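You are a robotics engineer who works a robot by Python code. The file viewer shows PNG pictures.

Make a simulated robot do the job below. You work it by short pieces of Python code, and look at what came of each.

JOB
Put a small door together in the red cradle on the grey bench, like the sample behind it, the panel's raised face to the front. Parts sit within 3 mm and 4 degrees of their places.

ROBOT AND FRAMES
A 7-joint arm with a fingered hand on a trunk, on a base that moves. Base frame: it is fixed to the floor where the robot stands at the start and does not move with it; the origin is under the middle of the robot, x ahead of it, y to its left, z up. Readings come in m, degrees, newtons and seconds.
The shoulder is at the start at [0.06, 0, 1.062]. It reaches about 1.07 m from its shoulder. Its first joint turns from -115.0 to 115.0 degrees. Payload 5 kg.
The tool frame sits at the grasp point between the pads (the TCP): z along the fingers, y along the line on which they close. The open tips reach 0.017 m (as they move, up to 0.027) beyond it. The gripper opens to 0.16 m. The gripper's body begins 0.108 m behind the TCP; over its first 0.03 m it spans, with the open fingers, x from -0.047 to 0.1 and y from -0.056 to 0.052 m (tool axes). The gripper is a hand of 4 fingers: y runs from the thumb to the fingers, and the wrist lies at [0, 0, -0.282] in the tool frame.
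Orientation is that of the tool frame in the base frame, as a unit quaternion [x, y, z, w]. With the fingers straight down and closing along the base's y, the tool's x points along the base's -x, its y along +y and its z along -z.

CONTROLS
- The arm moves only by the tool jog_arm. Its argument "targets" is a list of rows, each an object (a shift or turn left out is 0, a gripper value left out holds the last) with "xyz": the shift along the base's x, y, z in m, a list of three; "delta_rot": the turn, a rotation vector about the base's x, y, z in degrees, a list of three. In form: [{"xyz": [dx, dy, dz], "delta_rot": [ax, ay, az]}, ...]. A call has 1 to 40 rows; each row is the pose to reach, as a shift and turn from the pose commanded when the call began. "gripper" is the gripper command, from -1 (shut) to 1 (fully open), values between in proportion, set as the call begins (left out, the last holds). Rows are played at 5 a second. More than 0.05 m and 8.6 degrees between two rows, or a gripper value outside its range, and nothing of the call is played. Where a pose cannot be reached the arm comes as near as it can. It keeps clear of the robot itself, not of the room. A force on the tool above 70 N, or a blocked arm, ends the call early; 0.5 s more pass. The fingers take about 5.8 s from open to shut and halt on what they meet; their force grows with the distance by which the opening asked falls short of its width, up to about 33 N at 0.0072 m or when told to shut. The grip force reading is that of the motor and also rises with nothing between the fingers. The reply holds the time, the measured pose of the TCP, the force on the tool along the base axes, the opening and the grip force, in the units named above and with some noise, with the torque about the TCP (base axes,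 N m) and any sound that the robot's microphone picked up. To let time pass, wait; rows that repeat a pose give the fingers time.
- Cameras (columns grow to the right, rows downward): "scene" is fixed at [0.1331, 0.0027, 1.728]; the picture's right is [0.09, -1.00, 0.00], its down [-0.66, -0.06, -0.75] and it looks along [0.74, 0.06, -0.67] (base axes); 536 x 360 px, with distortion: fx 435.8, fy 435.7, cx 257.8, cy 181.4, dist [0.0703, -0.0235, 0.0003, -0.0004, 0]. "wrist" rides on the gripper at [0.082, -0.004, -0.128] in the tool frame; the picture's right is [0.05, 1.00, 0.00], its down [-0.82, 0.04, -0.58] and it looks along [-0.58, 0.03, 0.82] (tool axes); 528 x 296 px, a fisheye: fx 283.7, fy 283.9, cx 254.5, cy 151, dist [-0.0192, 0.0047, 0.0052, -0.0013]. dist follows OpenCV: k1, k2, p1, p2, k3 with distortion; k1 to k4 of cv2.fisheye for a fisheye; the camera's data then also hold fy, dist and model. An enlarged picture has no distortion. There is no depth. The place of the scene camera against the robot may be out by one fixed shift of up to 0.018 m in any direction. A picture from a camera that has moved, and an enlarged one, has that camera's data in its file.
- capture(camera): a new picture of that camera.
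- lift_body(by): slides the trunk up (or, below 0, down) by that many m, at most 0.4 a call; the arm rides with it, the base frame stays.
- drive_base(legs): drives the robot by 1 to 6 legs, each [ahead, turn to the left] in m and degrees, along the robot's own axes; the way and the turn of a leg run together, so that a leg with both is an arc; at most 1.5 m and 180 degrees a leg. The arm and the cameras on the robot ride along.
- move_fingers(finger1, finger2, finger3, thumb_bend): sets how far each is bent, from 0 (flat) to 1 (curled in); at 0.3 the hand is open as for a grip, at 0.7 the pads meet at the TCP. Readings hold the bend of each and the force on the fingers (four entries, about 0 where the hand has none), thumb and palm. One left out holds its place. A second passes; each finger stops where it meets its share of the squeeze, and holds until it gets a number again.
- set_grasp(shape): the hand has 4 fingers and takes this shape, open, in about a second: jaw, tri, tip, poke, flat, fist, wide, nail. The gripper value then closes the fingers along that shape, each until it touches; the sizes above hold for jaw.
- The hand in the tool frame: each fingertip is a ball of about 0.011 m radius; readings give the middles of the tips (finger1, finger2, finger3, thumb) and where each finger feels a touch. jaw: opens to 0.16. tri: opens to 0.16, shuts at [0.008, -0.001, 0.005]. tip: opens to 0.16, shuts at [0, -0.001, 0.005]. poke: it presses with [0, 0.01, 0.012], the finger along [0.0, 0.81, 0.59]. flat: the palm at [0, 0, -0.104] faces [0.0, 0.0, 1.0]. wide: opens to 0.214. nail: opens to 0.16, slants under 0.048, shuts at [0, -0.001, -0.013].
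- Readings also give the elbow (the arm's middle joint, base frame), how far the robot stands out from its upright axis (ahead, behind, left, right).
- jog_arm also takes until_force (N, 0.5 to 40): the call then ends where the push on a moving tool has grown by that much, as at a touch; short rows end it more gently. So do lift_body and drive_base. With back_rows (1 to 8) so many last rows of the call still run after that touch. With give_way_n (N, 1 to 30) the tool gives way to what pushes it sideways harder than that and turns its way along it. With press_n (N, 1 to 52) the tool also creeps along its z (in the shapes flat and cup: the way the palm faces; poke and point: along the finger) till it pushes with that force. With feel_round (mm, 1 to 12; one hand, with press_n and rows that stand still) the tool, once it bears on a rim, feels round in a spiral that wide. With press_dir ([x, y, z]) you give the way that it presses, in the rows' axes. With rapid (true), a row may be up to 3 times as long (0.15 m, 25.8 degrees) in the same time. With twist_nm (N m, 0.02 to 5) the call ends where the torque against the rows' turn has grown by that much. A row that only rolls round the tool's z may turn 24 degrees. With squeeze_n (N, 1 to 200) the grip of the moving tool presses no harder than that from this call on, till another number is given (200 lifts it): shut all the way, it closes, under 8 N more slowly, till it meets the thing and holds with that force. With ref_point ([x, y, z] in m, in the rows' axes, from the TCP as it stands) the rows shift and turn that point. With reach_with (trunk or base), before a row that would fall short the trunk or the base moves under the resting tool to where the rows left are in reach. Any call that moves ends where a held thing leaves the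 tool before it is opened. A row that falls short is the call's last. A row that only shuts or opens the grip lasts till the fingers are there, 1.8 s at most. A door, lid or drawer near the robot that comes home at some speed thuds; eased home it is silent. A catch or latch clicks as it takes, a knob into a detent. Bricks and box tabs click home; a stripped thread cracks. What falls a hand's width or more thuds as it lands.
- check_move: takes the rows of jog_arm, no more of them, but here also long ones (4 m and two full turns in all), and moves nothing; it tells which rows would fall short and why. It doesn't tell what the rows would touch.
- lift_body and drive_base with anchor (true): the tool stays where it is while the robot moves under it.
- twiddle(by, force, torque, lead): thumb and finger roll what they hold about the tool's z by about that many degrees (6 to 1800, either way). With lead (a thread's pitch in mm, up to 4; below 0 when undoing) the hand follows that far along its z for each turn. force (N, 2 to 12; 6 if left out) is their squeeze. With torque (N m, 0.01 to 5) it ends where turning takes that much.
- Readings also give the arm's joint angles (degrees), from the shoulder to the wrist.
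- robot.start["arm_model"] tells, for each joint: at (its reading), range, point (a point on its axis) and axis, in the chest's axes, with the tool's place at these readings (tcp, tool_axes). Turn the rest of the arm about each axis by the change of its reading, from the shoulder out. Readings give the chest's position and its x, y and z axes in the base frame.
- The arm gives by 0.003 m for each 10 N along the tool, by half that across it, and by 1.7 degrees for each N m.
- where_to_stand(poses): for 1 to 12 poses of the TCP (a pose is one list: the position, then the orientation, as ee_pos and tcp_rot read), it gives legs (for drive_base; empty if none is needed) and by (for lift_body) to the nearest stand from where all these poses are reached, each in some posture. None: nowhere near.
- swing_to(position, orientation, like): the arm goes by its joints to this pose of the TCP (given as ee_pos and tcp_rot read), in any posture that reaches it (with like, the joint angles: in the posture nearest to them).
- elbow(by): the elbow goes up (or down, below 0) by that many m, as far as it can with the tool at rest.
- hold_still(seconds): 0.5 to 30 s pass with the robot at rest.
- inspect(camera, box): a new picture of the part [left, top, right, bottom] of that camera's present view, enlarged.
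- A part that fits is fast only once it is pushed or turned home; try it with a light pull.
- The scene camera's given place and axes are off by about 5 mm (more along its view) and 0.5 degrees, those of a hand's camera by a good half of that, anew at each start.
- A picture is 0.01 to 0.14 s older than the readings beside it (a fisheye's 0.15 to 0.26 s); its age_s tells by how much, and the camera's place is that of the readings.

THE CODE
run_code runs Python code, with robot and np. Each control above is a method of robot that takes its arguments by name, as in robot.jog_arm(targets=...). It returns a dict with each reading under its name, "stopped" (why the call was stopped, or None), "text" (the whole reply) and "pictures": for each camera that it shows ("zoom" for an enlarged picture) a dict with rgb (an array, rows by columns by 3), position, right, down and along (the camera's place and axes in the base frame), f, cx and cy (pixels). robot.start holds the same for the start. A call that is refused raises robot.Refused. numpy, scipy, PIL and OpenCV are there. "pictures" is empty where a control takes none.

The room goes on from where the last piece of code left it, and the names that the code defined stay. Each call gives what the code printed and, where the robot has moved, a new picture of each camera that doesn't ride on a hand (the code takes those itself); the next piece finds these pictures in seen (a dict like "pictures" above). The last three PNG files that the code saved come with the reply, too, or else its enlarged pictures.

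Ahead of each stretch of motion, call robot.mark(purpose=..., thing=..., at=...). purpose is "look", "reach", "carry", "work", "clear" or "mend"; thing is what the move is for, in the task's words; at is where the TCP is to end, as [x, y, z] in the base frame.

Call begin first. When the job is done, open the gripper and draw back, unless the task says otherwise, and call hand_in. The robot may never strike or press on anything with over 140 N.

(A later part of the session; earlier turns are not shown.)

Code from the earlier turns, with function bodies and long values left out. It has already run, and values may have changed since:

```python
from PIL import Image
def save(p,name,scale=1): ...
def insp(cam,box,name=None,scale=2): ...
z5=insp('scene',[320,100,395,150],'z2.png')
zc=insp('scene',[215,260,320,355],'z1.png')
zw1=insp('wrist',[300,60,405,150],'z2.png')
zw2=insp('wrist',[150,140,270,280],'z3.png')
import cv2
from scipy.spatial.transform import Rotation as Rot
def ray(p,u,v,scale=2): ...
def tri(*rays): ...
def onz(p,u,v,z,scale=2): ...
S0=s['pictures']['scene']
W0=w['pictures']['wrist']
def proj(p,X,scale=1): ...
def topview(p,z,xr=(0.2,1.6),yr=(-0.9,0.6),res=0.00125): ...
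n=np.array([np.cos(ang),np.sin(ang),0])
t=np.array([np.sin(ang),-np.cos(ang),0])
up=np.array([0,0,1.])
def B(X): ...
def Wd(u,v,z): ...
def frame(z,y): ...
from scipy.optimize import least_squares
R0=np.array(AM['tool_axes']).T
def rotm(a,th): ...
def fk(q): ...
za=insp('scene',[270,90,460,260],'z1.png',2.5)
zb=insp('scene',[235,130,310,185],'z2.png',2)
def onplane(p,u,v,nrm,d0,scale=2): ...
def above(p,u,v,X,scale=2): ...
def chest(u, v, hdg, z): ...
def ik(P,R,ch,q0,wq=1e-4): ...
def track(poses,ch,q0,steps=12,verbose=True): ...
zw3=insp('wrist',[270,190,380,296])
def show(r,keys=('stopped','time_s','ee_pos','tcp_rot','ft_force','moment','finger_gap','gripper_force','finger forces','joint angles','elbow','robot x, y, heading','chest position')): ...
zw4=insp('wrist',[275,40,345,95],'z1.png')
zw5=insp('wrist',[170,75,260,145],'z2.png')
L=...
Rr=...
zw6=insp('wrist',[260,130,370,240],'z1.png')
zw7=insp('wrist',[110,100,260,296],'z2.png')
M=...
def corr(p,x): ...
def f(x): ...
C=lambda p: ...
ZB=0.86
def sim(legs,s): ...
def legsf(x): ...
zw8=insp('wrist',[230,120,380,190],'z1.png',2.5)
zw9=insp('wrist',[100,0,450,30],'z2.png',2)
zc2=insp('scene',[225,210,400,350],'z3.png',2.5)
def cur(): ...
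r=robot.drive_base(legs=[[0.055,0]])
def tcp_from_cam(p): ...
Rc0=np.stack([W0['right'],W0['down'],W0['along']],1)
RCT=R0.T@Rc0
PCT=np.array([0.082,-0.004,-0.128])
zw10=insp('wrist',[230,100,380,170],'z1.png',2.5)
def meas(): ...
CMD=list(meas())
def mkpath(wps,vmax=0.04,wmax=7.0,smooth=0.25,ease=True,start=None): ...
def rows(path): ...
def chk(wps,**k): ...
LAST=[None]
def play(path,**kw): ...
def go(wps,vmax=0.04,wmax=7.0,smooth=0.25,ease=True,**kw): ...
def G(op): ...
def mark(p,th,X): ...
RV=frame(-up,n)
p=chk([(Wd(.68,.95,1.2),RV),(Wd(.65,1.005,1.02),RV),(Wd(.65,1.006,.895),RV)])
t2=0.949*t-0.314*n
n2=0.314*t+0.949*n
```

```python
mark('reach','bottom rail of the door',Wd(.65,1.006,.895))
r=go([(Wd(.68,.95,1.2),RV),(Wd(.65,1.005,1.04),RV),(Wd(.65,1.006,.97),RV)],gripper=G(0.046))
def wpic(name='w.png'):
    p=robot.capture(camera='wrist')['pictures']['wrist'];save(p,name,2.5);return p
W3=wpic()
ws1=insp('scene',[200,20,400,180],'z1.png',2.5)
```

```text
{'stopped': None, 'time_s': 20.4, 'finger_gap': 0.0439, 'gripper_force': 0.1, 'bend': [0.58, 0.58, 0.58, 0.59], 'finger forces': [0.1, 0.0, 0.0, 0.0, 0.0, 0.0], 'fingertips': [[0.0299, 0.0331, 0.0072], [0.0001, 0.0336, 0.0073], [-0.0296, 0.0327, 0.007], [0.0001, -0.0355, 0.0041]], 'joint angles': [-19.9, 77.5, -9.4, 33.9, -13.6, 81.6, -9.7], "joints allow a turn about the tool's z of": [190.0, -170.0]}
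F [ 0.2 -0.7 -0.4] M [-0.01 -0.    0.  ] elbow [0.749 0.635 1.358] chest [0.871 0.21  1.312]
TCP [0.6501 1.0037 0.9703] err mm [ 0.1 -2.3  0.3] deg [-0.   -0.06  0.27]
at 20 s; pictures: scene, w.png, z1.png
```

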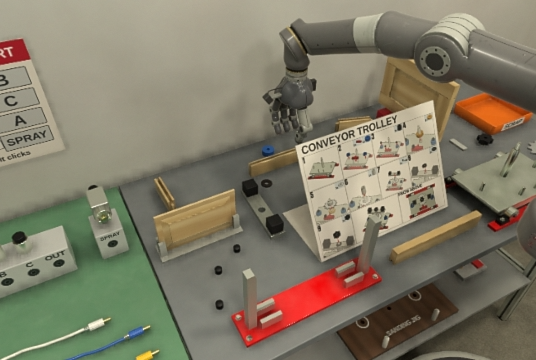

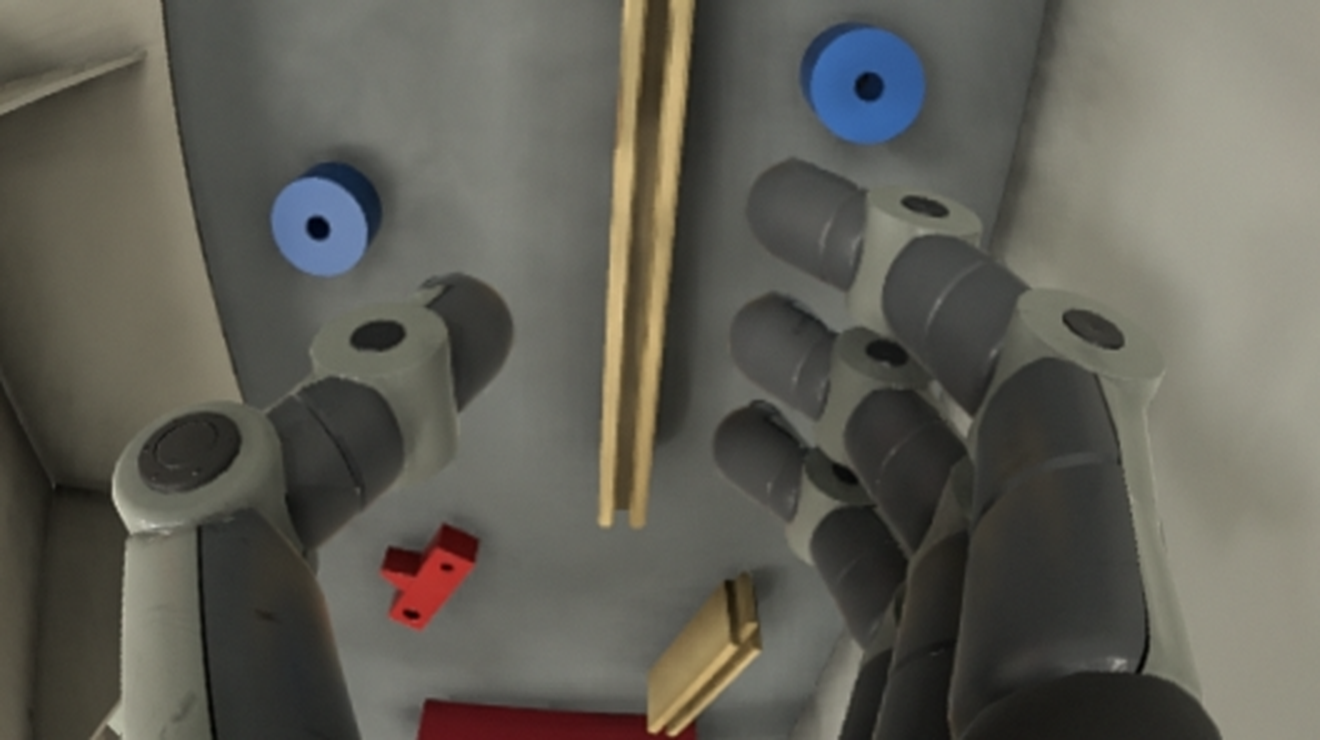

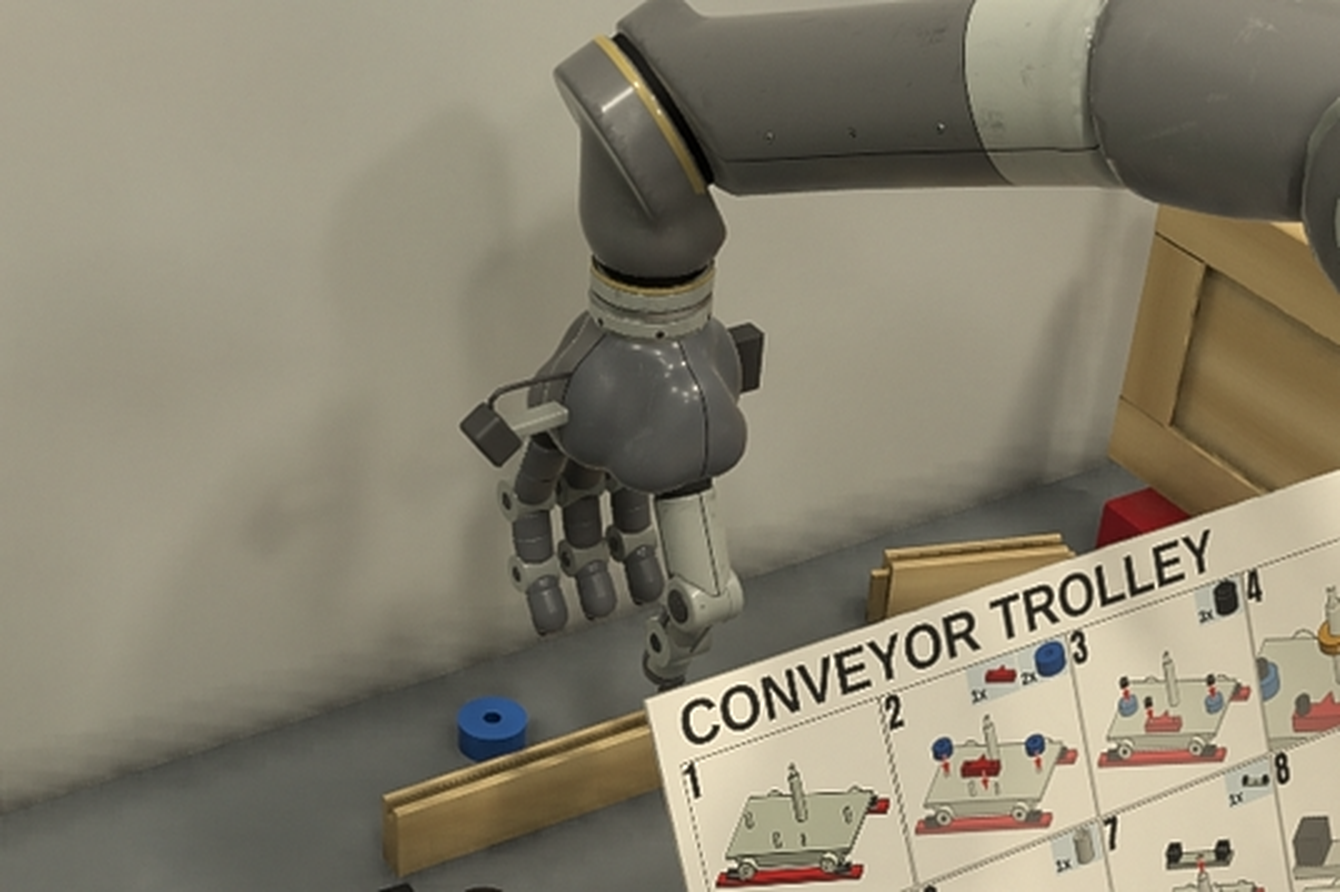

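```python
a1=insp('wrist',[215,160,285,225],'z1.png',2)
a2=insp('wrist',[150,0,380,10],'z2.png',2)
a3=insp('wrist',[235,215,325,296],'z3.png',2)
for p in(a1,a2,a3):print(p['f'],p['cx'],p['cy'])
```

```text
1969.7 296.6 -32.5
544.3 236.2 587.4
1479.8 111.9 -334.3
at 20 s; pictures: z1.png, z2.png, z3.png
```

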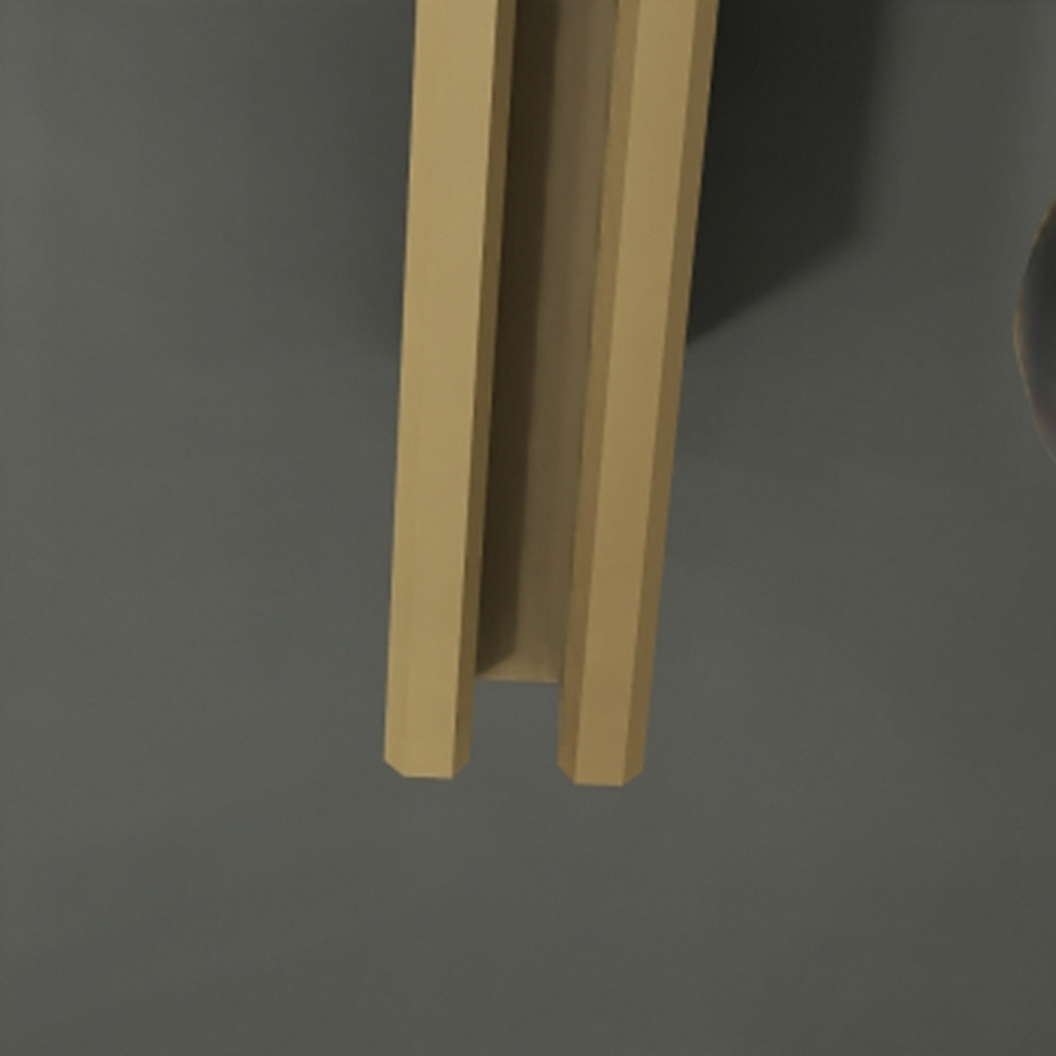

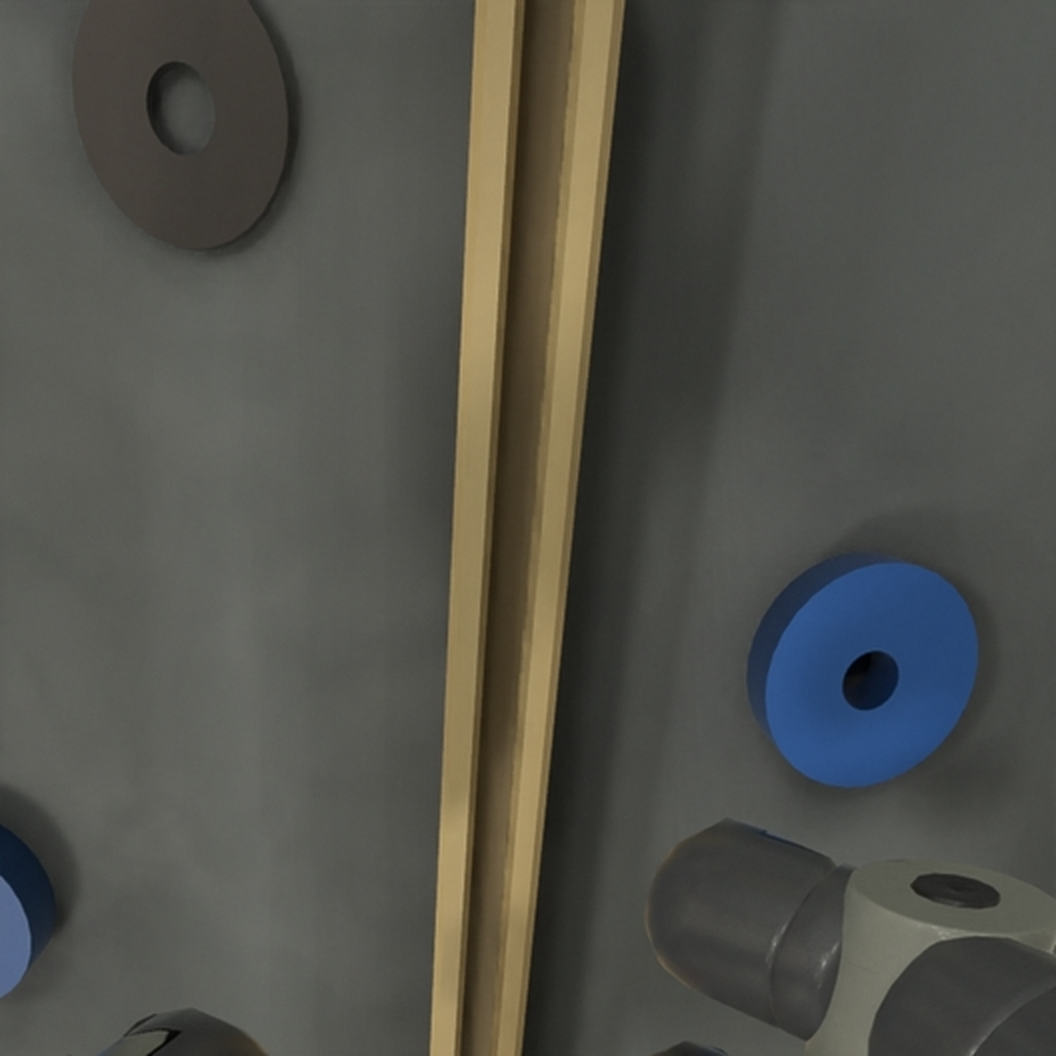

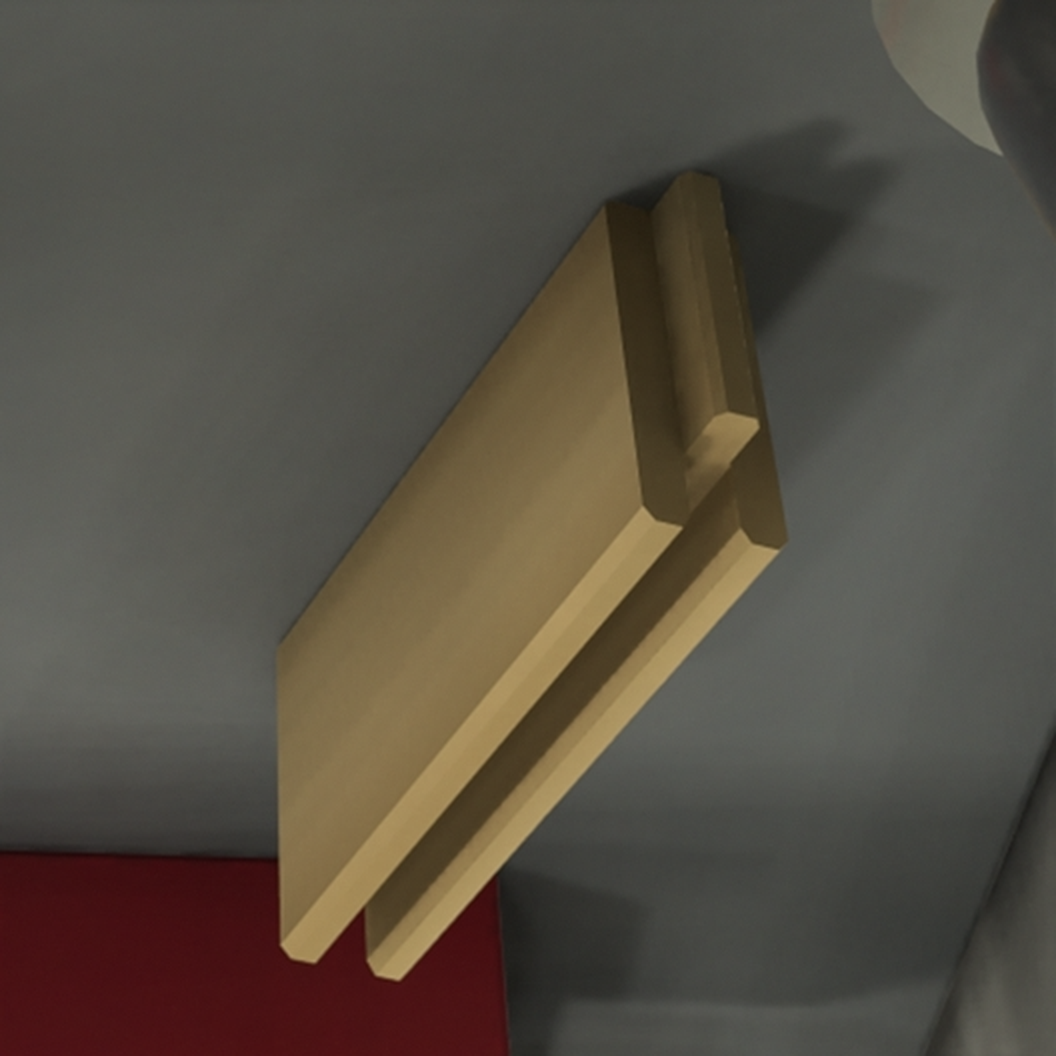

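```python
def T(a,b): X,e=tri(ray(*a),ray(*b));return B(X),e
print('blue',T((a2,870,680),(zw10,1289,796,2.5)))
print('A back top end',T((a1,622,786),(zw10,801,651,2.5)))
print('S2 back top left',T((a3,779,549),(zw10,459,823,2.5)),'right',T((a3,399,980),(zw10,131,718,2.5)))
print('S2 front bot',T((a3,606,203),(zw10,470,704,2.5)),T((a3,279,648),(zw10,155,598,2.5)))
print('red hole',T((W3,448,567,2.5),(zw10,603,299,2.5)),'blue2',T((W3,318,228,2.5),(zw10,1291,224,2.5)))
for z in (0.902,):
    print([B(onz(a1,*q,z)) for q in((385,760),(469,763),(558,766),(642,770))],B(onz(a1,515,680,0.893)))
    print([B(onz(a2,*q,z)) for q in((476,0),(626,0),(430,1055),(523,1055))])
print('washer',B(onz(a2,180,108,0.864)))
af=insp('wrist',[150,40,370,220])
def tool2w(X):
    P,R=meas();return P+R.apply(np.array(X))
def overlay(p,name,scale=2,circles=(),lines=()):
    im=np.array(Image.fromarray(np.asarray(p['rgb']).astype(np.uint8)).resize((int(p['rgb'].shape[1]*scale),int(p['rgb'].shape[0]*scale)),Image.LANCZOS))
    for c,rad in circles:
        d=c-p['position'];D=np.linalg.norm(d);d=d/D;e1=np.cross(d,p['down']);e1/=np.linalg.norm(e1);e2=np.cross(d,e1);a=np.arcsin(rad/D)
        pts=[p['position']+d*np.cos(a)+np.sin(a)*(e1*np.cos(s_)+e2*np.sin(s_)) for s_ in np.linspace(0,6.283,60)]
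        cv2.polylines(im,[(proj(p,pts,scale)*16).round().astype(np.int32)],True,(0,255,0),1,cv2.LINE_AA,4)
    for a,b in lines:
        pts=np.linspace(a,b,12)
        cv2.polylines(im,[(proj(p,pts,scale)*16).round().astype(np.int32)],False,(0,255,255),1,cv2.LINE_AA,4)
    Image.fromarray(im).save(name)
overlay(af,'o.png',2.5,circles=[(c,0.011) for c in tool2w(r['fingertips'])])
```

```text
blue (array([0.6082, 1.0808, 0.8681]), [0.0012, 0.0012])
A back top end (array([0.7884, 1.0155, 0.8971]), [0.0015, 0.0015])
S2 back top left (array([0.8839, 1.0842, 0.8965]), [0.0011, 0.0011]) right (array([0.9883, 1.0489, 0.8972]), [0.0013, 0.0013])
S2 front bot (array([0.878 , 1.0678, 0.8521]), [0.0013, 0.0013]) (array([0.9823, 1.0325, 0.8525]), [0.0012, 0.0012])
red hole (array([0.8579, 0.9187, 0.8687]), [0.0017, 0.0017]) blue2 (array([0.6693, 0.8876, 0.8698]), [0.0017, 0.0017])
[array([0.7802, 0.9966, 0.902 ]), array([0.7801, 1.0027, 0.902 ]), array([0.7801, 1.0091, 0.902 ]), array([0.7801, 1.0151, 0.902 ])] [0.7809 1.0059 0.893 ]
[array([0.5269, 0.9974, 0.902 ]), array([0.5258, 1.0161, 0.902 ]), array([0.6773, 0.9969, 0.902 ]), array([0.6762, 1.0159, 0.902 ])]
washer [0.5332 0.9518 0.864 ]
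at 20 s; pictures: o.png
```

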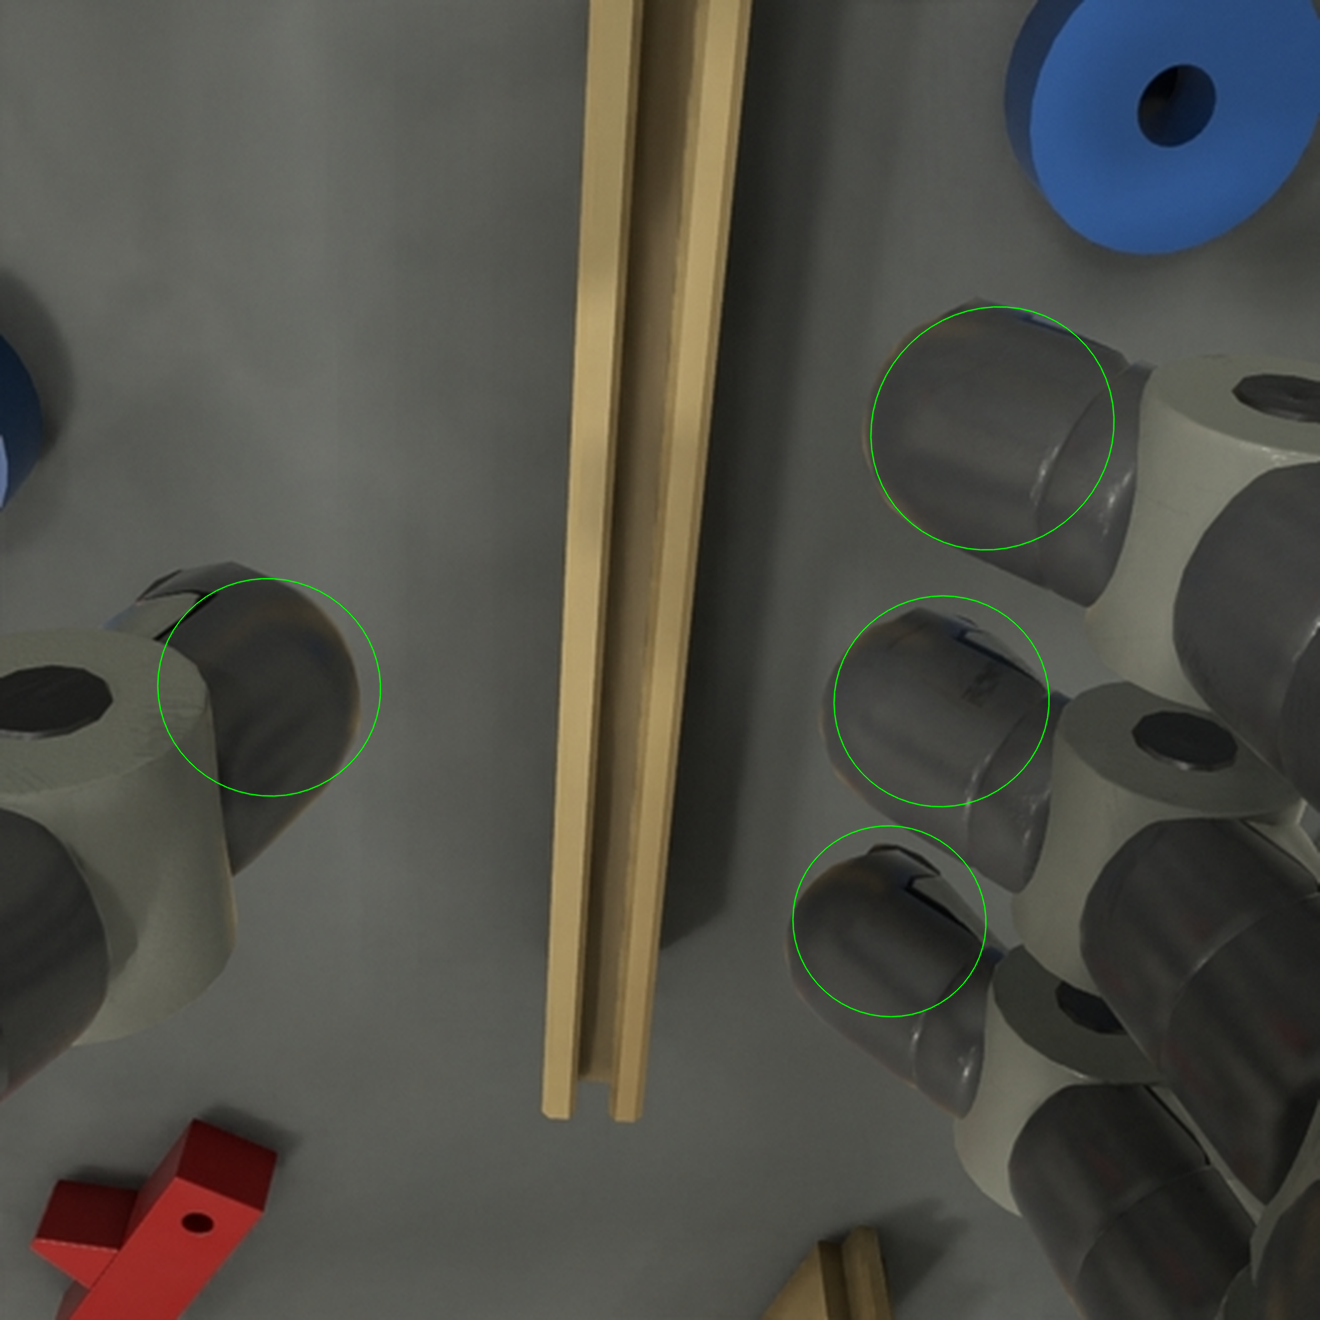

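```python
OBS=[] # (point, picture, u, v, scale, group)  group: 's' scene, 0 first stand, 1 second stand
def add(p,g,sc,d):
    for k,uv in d.items(): OBS.append((k,p,uv[0],uv[1],sc,g))
add(zw1,0,2,{'L '+k:a for k,(a,b) in L.items()});add(zw4,0,2,{'L '+k:b for k,(a,b) in L.items()})
add(zw2,0,2,{'R '+k:a for k,(a,b) in Rr.items()});add(zw5,0,2,{'R '+k:b for k,(a,b) in Rr.items()})
add(zw3,0,2,{k:a for k,(a,b) in M.items()});add(zw6,0,2,{k:b for k,(a,b) in M.items()})
add(zb,'s',2,{'washer':(458,687),'blue':(478,247),'A bot':(262,614)})
add(za,'s',2.5,{'sign foot':(243,648),'hole':(133,627),'sign tr':(1024,57),'sign tl':(311,293),'sign br':(1102,608)})
add(zw7,0,2,{'sign tr':(384,890),'sign br':(358,399)});add(zw6,0,2,{'sign tl':(255,969)})
add(zc,'s',2,{'L bolt':(398,582),'L post base front outer':(394,527),'L post base front inner':(455,499),'L jawF top outer':(494,478),'L jawF top inner':(649,405),'L jawB top back inner':(573,287)})
add(zc2,'s',2.5,{'R bolt':(1072,420),'R jawF top outer':(1001,411),'R jawF top inner':(889,465),'R jawB top back inner':(817,376),'R jawB top back outer':(928,326),'R post top fi':(1077,86),'R sign':(730,335),'R post base front outer':(1030,401)})
add(zw9,1,2,{'R bolt':(963,361),'R sign':(1000,522),'sign br':(499,494)})
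add(zw8,1,2.5,{'blue':(1239,753),'red hole':(575,297),'sign tr':(428,221),'S2 btl':(441,783),'S2 btr':(123,687),'A bte':(766,624)})
add(zw10,1,2.5,{'blue':(1289,796),'red hole':(603,299),'blue2':(1291,224),'sign tr':(469,85),'S2 btl':(459,823),'S2 btr':(131,718),'A bte':(801,651),'S2 fbl':(470,704),'S2 fbr':(155,598)})
add(z5,'s',2,{'S2 btl':(261,272),'S2 btr':(704,231)})
add(a2,1,2,{'blue':(870,680),'washer':(180,108)});add(a1,1,2,{'A bte':(622,786)})
add(a3,1,2,{'S2 btl':(779,549),'S2 btr':(399,980),'S2 fbl':(606,203),'S2 fbr':(279,648)});add(af,1,2.5,{'red hole':(197,1222)});add(W3,1,2.5,{'blue2':(318,228)})
def bundle(verbose=True):
    names=sorted({o[0] for o in OBS});idx=np.array([names.index(o[0]) for o in OBS])
    O=np.array([ray(o[1],o[2],o[3],o[4])[0] for o in OBS]);D=np.array([ray(o[1],o[2],o[3],o[4])[1] for o in OBS])
    sc=np.array([o[5]=='s' for o in OBS]);grp=np.array([0 if o[5]=='s' else o[5] for o in OBS]);ng=grp.max()
    RT=np.array([np.eye(3) if o[5]=='s' else tcp_from_cam(o[1])[1].as_matrix() for o in OBS])
    def model(x):
        dp=np.where(sc[:,None],x[6:9],RT@x[:3]);dr=np.where(sc[:,None],x[9:12],RT@x[3:6])
        g=np.r_[np.zeros(3),x[12:]].reshape(-1,3)[grp];w_=np.c_[np.zeros((len(g),2)),g[:,2]]
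        o=O+dp+np.c_[g[:,:2],np.zeros(len(g))]+np.cross(w_,O-Wd(.6,.7,0));d=Rot.from_rotvec(dr+w_).apply(D)
        Mx=np.eye(3)-d[:,:,None]*d[:,None,:];wt=np.ones(len(o))
        for it in range(2):
            A=np.zeros((len(names),3,3));b=np.zeros((len(names),3));np.add.at(A,idx,Mx*wt[:,None,None]**2);np.add.at(b,idx,(Mx@o[:,:,None])[:,:,0]*wt[:,None]**2)
            X=np.linalg.solve(A+1e-12*np.eye(3),b[:,:,None])[:,:,0];wt=1/(0.0002+0.0006*np.linalg.norm(X[idx]-o,axis=1))
        return X,np.cross(X[idx]-o,d),wt
    def f(x):
        X,e,wt=model(x);return np.r_[(e*wt[:,None]).ravel(),x[:3]/.003,x[3:6]/.005,x[6:9]/.012,x[9:12]/.009,x[12:]/.008]
    s_=least_squares(f,np.zeros(12+3*ng),loss='soft_l1');X,e,wt=model(s_.x)
    sd=np.sqrt(np.diag(np.linalg.inv(s_.jac.T@s_.jac)))
    print('x',(s_.x*1000).round(1));print('sd',(sd*1000).round(1));print('rms mm',np.sqrt((e**2).sum(1).mean())*1000)
    if verbose:
        for i,k in enumerate(names):print(k,B(X[i]),(np.linalg.norm(e[idx==i],axis=1)*1000).round(1))
    return s_.x,dict(zip(names,X))
XB,PTS=bundle()
```

```text
x [ -1.7   3.3   0.3   2.5  -0.2  -2.7 -11.6  -2.3   5.8   3.6   2.8   4.1  -0.5   1.2  -1.4]
sd [1.  1.6 3.  0.6 1.  3.9 2.  3.5 3.7 2.2 1.9 4.  1.5 2.2 1.9]
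rms mm 0.47685149719263287
A bot [0.5049 0.997  0.8591] [0.3 0.5 0.6]
A bte [0.7857 1.0174 0.8991] [0.9 0.6 0.1]
L bolt [0.2636 0.53   0.872 ] [0.1 0.2 0.2]
L jawB base inner [0.3464 0.5666 0.8688] [0. 0.]
L jawB base outer [0.2963 0.567  0.868 ] [0. 0.]
L jawB top back inner [0.3463 0.5795 0.8909] [0.1 0.1 0.1]
L jawB top back outer [0.2965 0.5788 0.8915] [0.1 0.1]
L jawF base inner [0.3464 0.5351 0.8688] [0.1 0.2]
L jawF base outer [0.2964 0.5356 0.8673] [0.1 0.1]
L jawF top inner [0.3464 0.5353 0.892 ] [0.1 0.  0.2]
L jawF top outer [0.2967 0.535  0.892 ] [0.  0.1 0.2]
L plate front top [0.2526 0.5176 0.868 ] [0. 0.]
L post base front inner [0.2907 0.5475 0.8676] [0.2 0.2 0.4]
L post base front outer [0.271  0.5469 0.8683] [0.1 0.1 0.2]
R B bot front [0.6663 0.5424 0.8596] [0.1 0.1]
R B top back [0.668  0.5612 0.9009] [0.1 0.1]
R B top front [0.6668 0.5422 0.9025] [0.  0.1]
R bolt [0.5997 0.5317 0.8702] [0.1 0.1 0.7 0.7]
R jawB base inner [0.5157 0.5684 0.8676] [0.1 0.1]
R jawB top back inner [0.5162 0.5807 0.8901] [0.2 0.2 0.7]
R jawB top back outer [0.5651 0.5796 0.8928] [0.1 0.1 0.1]
R jawF base inner [0.5156 0.5363 0.8684] [0.1 0.2]
R jawF base outer [0.5644 0.5351 0.8704] [0.2 0.3]
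R jawF top inner [0.5159 0.536  0.892 ] [0.1 0.1 0.3]
R jawF top outer [0.5653 0.5359 0.8926] [0.1 0.  0.3]
R post base back inner [0.5706 0.5675 0.8708] [0.1 0.1]
R post base front outer [0.5906 0.5474 0.8701] [0.1 0.4 1. ]
R post top fi [0.5749 0.5485 1.0496] [0.1 0.1 0.4]
R sign [0.5117 0.6287 0.8625] [0.6 0.2 1.1 0.8]
S2 btl [0.8802 1.0859 0.8985] [1.4 0.7 0.4 0.4]
S2 btr [0.9849 1.0514 0.8986] [1.7 0.4 0.3 0.7]
S2 fbl [0.8749 1.0692 0.8538] [0.1 0. ]
S2 fbr [0.9791 1.0346 0.8539] [0.1 0.1]
blue [0.6075 1.0806 0.8732] [1.  0.3 0.5 0.7 1.5 0.1]
blue2 [0.6686 0.8897 0.8707] [0.8 0.3]
hole [0.4631 0.8509 0.8706] [0.1 0.4 0.5]
rack [0.387  0.8134 0.8614] [0.1 0.1]
red hole [0.8555 0.9214 0.8711] [1.1 0.9 0.1]
sign br [0.9335 0.6308 0.861 ] [0.6 0.7 0.6]
sign foot [0.5114 0.8192 0.8614] [0.1 0.2 0.2]
sign tl [0.5107 0.776  1.1243] [0.1 0. ]
sign tr [0.9327 0.7823 1.1202] [0.6 0.6 0.7 0.5]
washer [0.5334 0.9535 0.8586] [0.9 1.1 0.4 0.1]
at 20 s; pictures: none, as the robot has not moved
```

```python
def CW(p):
    R=tcp_from_cam(p)[1];return corr(p,np.r_[R.apply(XB[:3]),R.apply(XB[3:6])])
CS=lambda p:corr(p,XB[6:12])
z=0.898
print([B(onz(CW(a1),*q,z)) for q in((385,760),(642,770))],[B(onz(CW(a2),*q,z)) for q in((476,0),(626,0))])
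def sync(): CMD[:]=meas()
sync()
tgt=Wd(.645,1.0085,.888)
p=chk([(tgt,RV)],vmax=0.02)
if 'every' in robot.check_move(targets=rows(p))['text']:
    mark('reach','bottom rail of the door',tgt)
    r=play(p)
    W4=wpic()
```

```text
[array([0.786, 1.   , 0.898]), array([0.7859, 1.0188, 0.898 ])] [array([0.5278, 1.0001, 0.898 ]), array([0.5267, 1.0192, 0.898 ])]
6 rows every row is in reach
fingertips at the last pose, as now bent (base frame): [[1.21, 0.046, 0.883], [1.226, 0.021, 0.883], [1.242, -0.005, 0.883], [1.169, -0.016, 0.886]]
{'stopped': None, 'time_s': 21.8, 'finger_gap': 0.0442, 'gripper_force': 0.0, 'bend': [0.58, 0.58, 0.58, 0.59], 'finger forces': [0.1, 0.0, 0.1, 0.1, 0.1, 0.0], 'fingertips': [[0.0301, 0.0339, 0.0065], [0.0001, 0.0336, 0.0073], [-0.0296, 0.0327, 0.007], [0.0001, -0.0355, 0.0041]], 'joint angles': [-18.7, 92.4, -10.2, 14.9, -14.7, 86.4, -9.3], 'out of reach, approached as far as the arm can': 'row 6 (row 6: the arm is stretched; short by 0.007 m and 0.0 degrees)', "joints allow a turn about the tool's z of": [180.0, -160.0]}
F [ 0.6  0.3 -0.7] M [ 0.01 -0.01  0.  ] elbow [0.757 0.635 1.257] chest [0.871 0.21  1.312]
TCP [0.6463 1.0082 0.8965] err mm [ 1.3 -0.3  8.5] deg [ 0.21 -0.03 -0.19]
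at 22 s; pictures: scene, w.png
```

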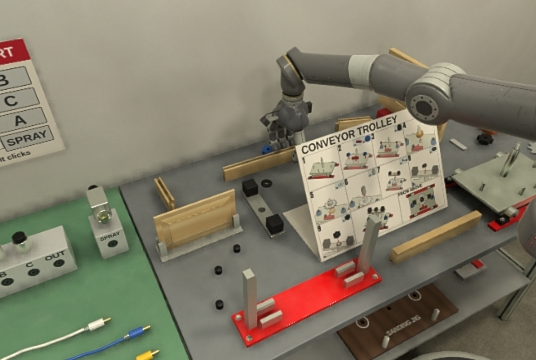

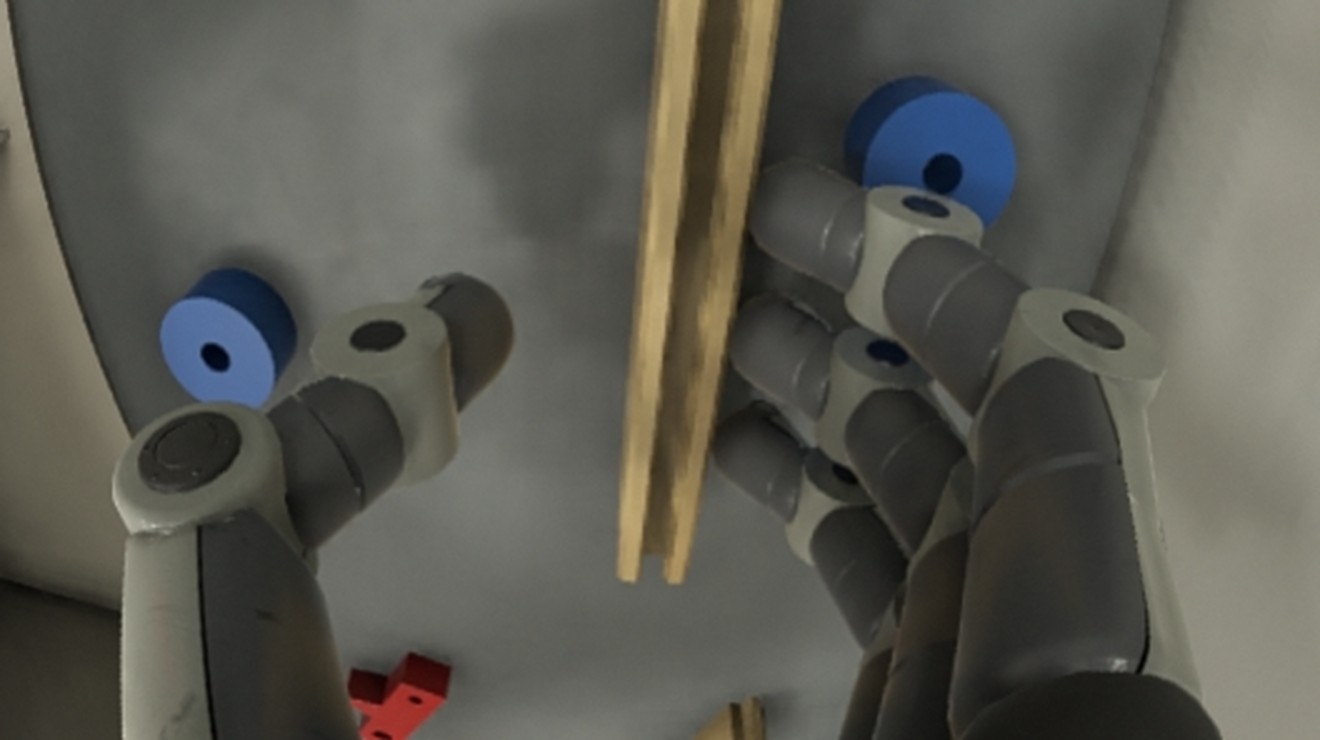

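```python
b1=insp('wrist',[150,40,370,240],'z1.png',2.5)
b2=insp('wrist',[230,180,300,245],'z2.png',2)
b3=insp('scene',[240,100,330,180],'z3.png',2.5)
print(B(meas()[0]),b1['position'],W4['position'])
```

```text
[0.6463 1.0082 0.8965] [1.1497 0.0676 1.0244] [1.1497 0.0676 1.0244]
at 22 s; pictures: z1.png, z2.png, z3.png
```

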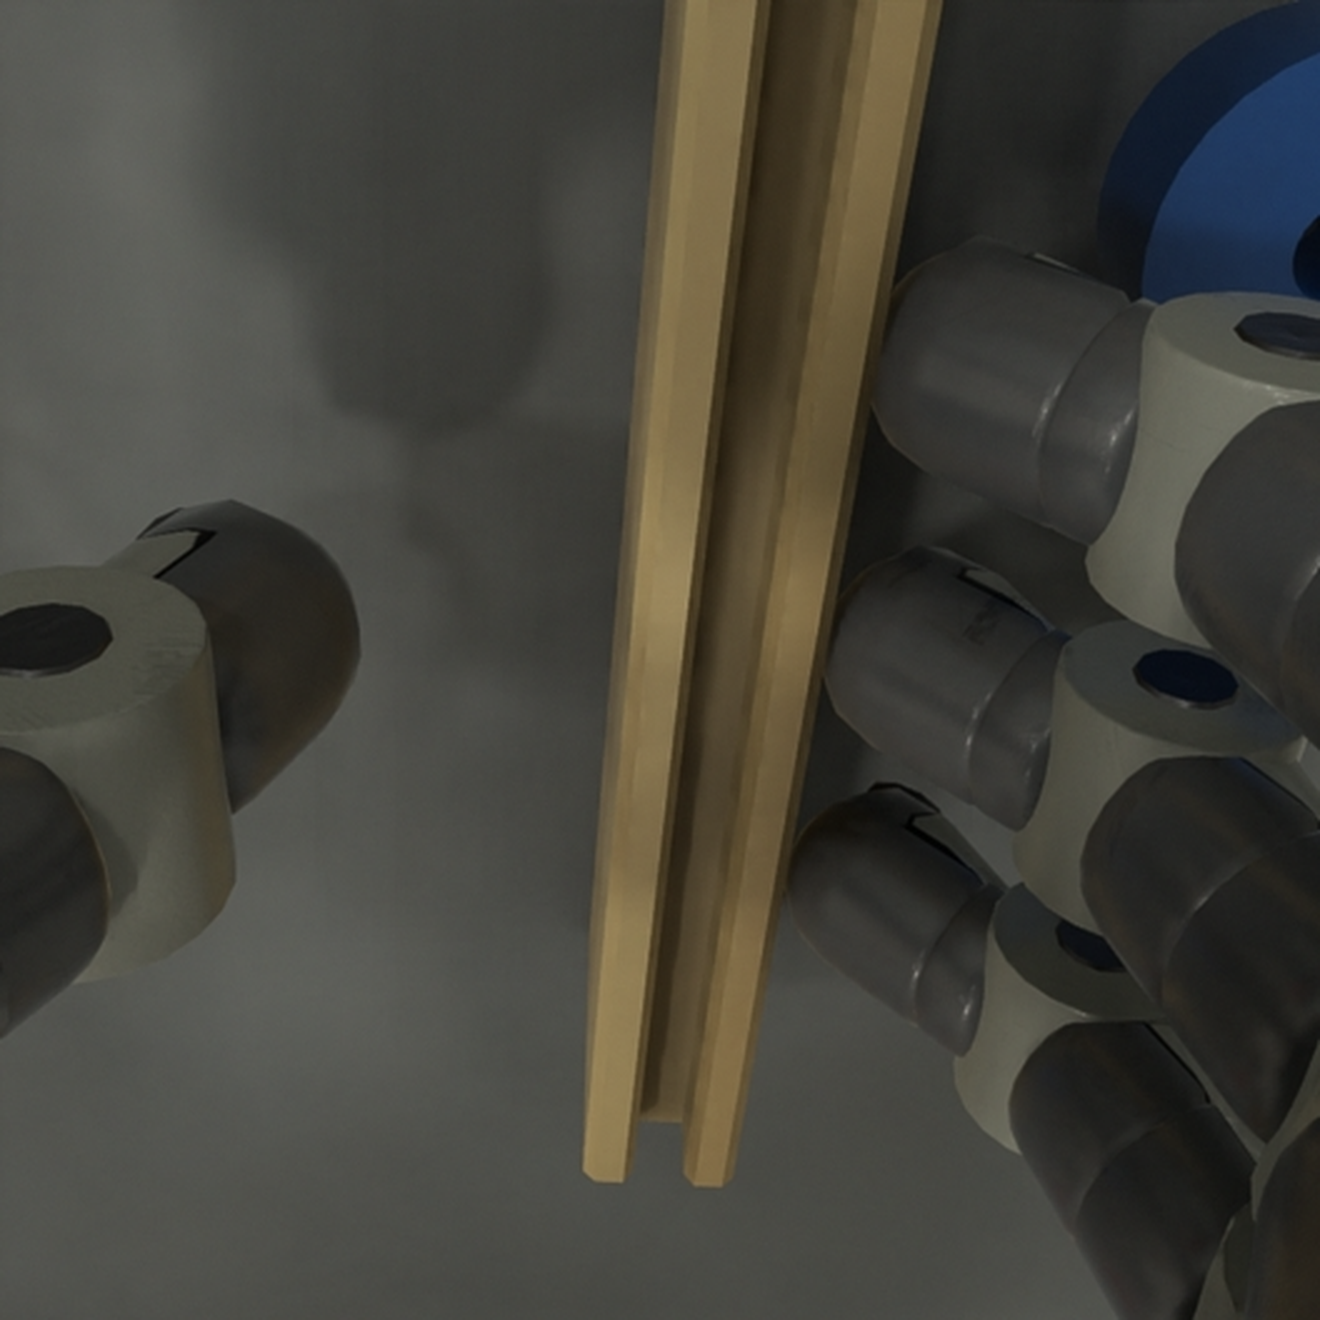

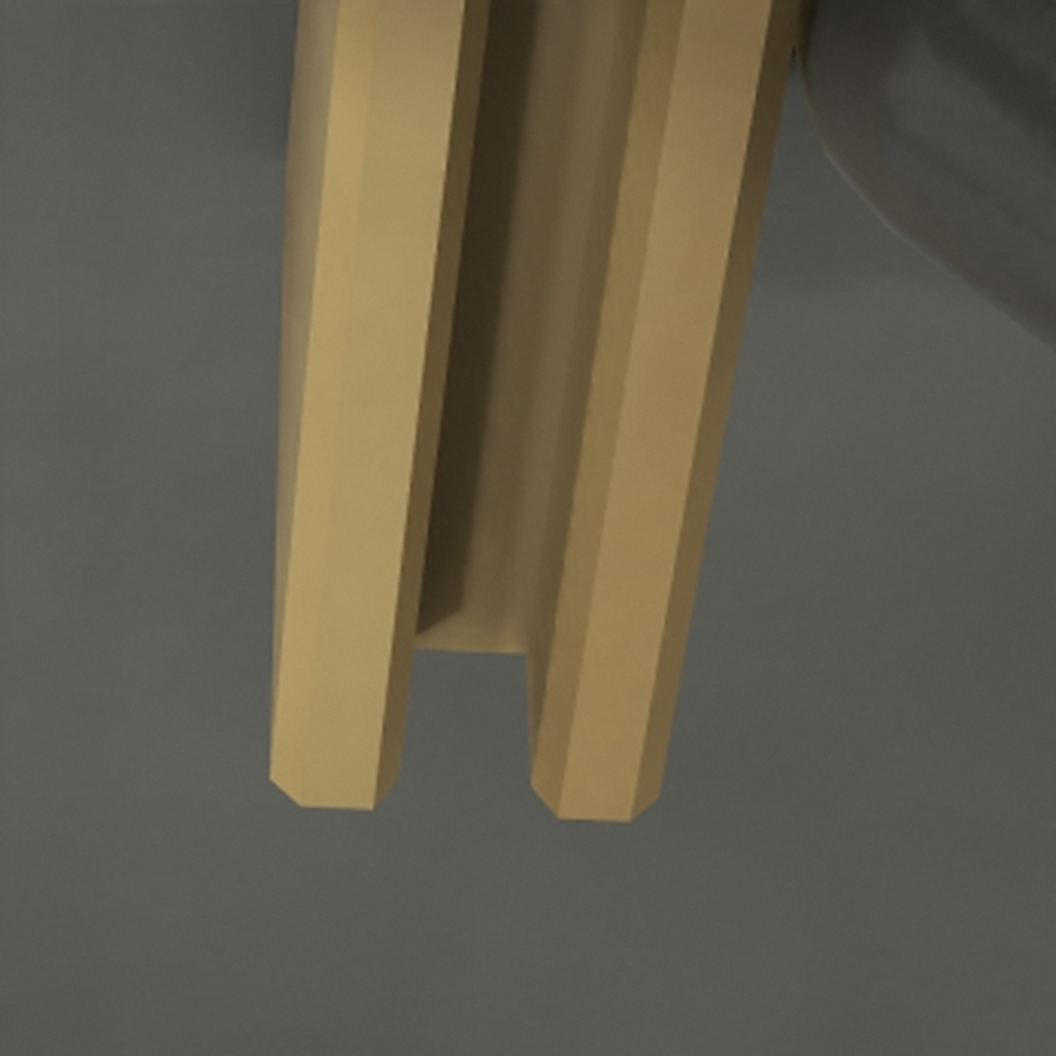

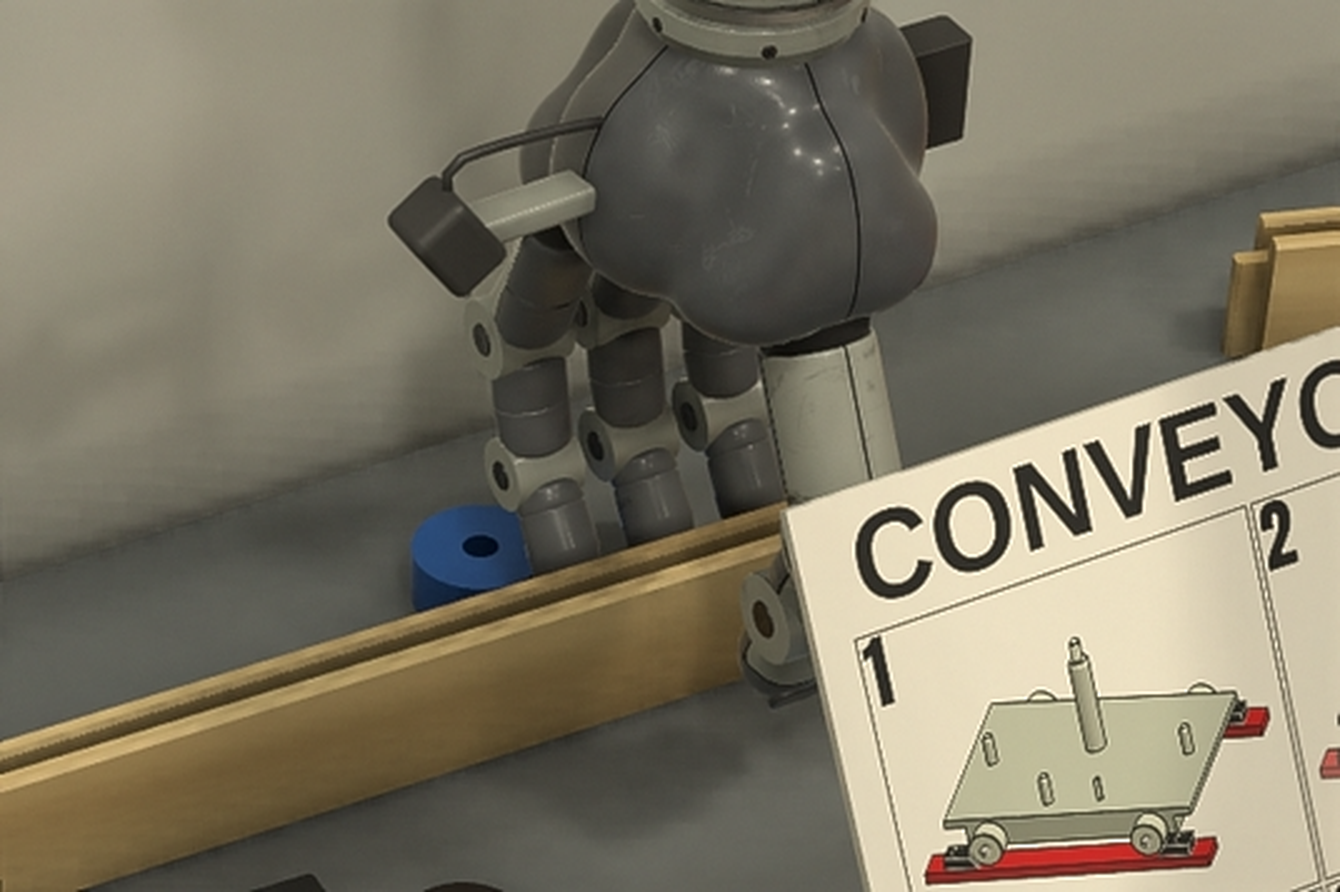

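```python
def fkw(q,r):
    Rc=np.array(r['chest axes']).T;p,R,pts=fk(np.array(q));return Rc@p+np.array(r['chest position']),Rot.from_matrix(Rc@R),pts@Rc.T+np.array(r['chest position'])
for q in ([-19.9, 77.5, -9.4, 33.9, -13.6, 81.6, -9.7],r['joint angles']):
    P,R,_=fkw(q,r);print(B(P),B((R*RV.inv()).as_rotvec(degrees=True)))
print(B(r['ee_pos']))
for z in (0.894,0.898,0.902):
    print([B(onz(CW(b2),*q,z)) for q in((270,779),(660,798))],[B(onz(CW(b1),*q,z,2.5)) for q in((667,0),(942,0))])
print('blue',B(onz(CW(W4),943,173,0.873,2.5)),B(onz(CW(W4),215,356,0.872,2.5)))
print(b1['age_s'],r['text'])
```

```text
[0.6502 1.0044 0.9718] [ 0.138  -0.0475  0.356 ]
[0.6463 1.0093 0.8971] [ 0.2733 -0.1319 -0.1516]
[0.6456 1.0099 0.8957]
[array([0.7293, 1.0108, 0.894 ]), array([0.7298, 1.0308, 0.894 ])] [array([0.5876, 1.0121, 0.894 ]), array([0.5865, 1.0336, 0.894 ])]
[array([0.7242, 1.0107, 0.898 ]), array([0.7247, 1.03  , 0.898 ])] [array([0.5869, 1.012 , 0.898 ]), array([0.5858, 1.0328, 0.898 ])]
[array([0.7192, 1.0106, 0.902 ]), array([0.7197, 1.0293, 0.902 ])] [array([0.5862, 1.0118, 0.902 ]), array([0.5852, 1.032 , 0.902 ])]
blue [0.61   1.0821 0.873 ] [0.672 0.889 0.872]
0.231 time_s: 21.8
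ee_pos: [1.1986, 0.0023, 0.8957]
tcp_rot: [0.481, 0.877, 0.003, 0.001]
ft_force: [0.6, -0.3, -0.7]
moment: [0.0, -0.01, 0.0]
finger_gap: 0.0442
gripper_force: 0.0
shape: jaw
bend: [0.58, 0.58, 0.58, 0.59]
finger forces: [0.1, 0.0, 0.1, 0.1, 0.1, 0.0]
fingertips: [[0.0301, 0.0339, 0.0065], [0.0001, 0.0336, 0.0073], [-0.0296, 0.0327, 0.007], [0.0001, -0.0355, 0.0041]]
joint angles: [-18.7, 92.4, -10.2, 14.9, -14.7, 86.4, -9.3]
elbow: [0.9438, -0.2939, 1.2567]
out of reach, approached as far as the arm can: row 6 (row 6: the arm is stretched; short by 0.007 m and 0.0 degrees)
joints allow a turn about the tool's z of: [180.0, -160.0]
trunk travel left (down, up): [-0.921, 0.069]
robot x, y, heading: [0.6491, -0.6187, 32.6]
stands out: [0.877, 0.302, 0.345, 0.345]
chest position: [0.6471, -0.62, 1.312]
chest axes: [[0.8445, 0.5355, 0.0], [-0.5355, 0.8445, -0.0001], [-0.0001, 0.0001, 1.0]]
at 22 s; pictures: none, as the robot has not moved
```

```python
b4=insp('scene',[205,135,295,195],'z1.png',2.5)
b5=insp('wrist',[100,0,430,10],'z2.png',2)
S5=robot.capture(camera='scene')['pictures']['scene']
Image.fromarray(((np.asarray(S5['rgb']).astype(float)+np.asarray(S0['rgb']))/2).astype(np.uint8)).resize((1340,900),Image.LANCZOS).save('z3.png')
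```

```text
at 22 s; pictures: z1.png, z2.png, z3.png
```

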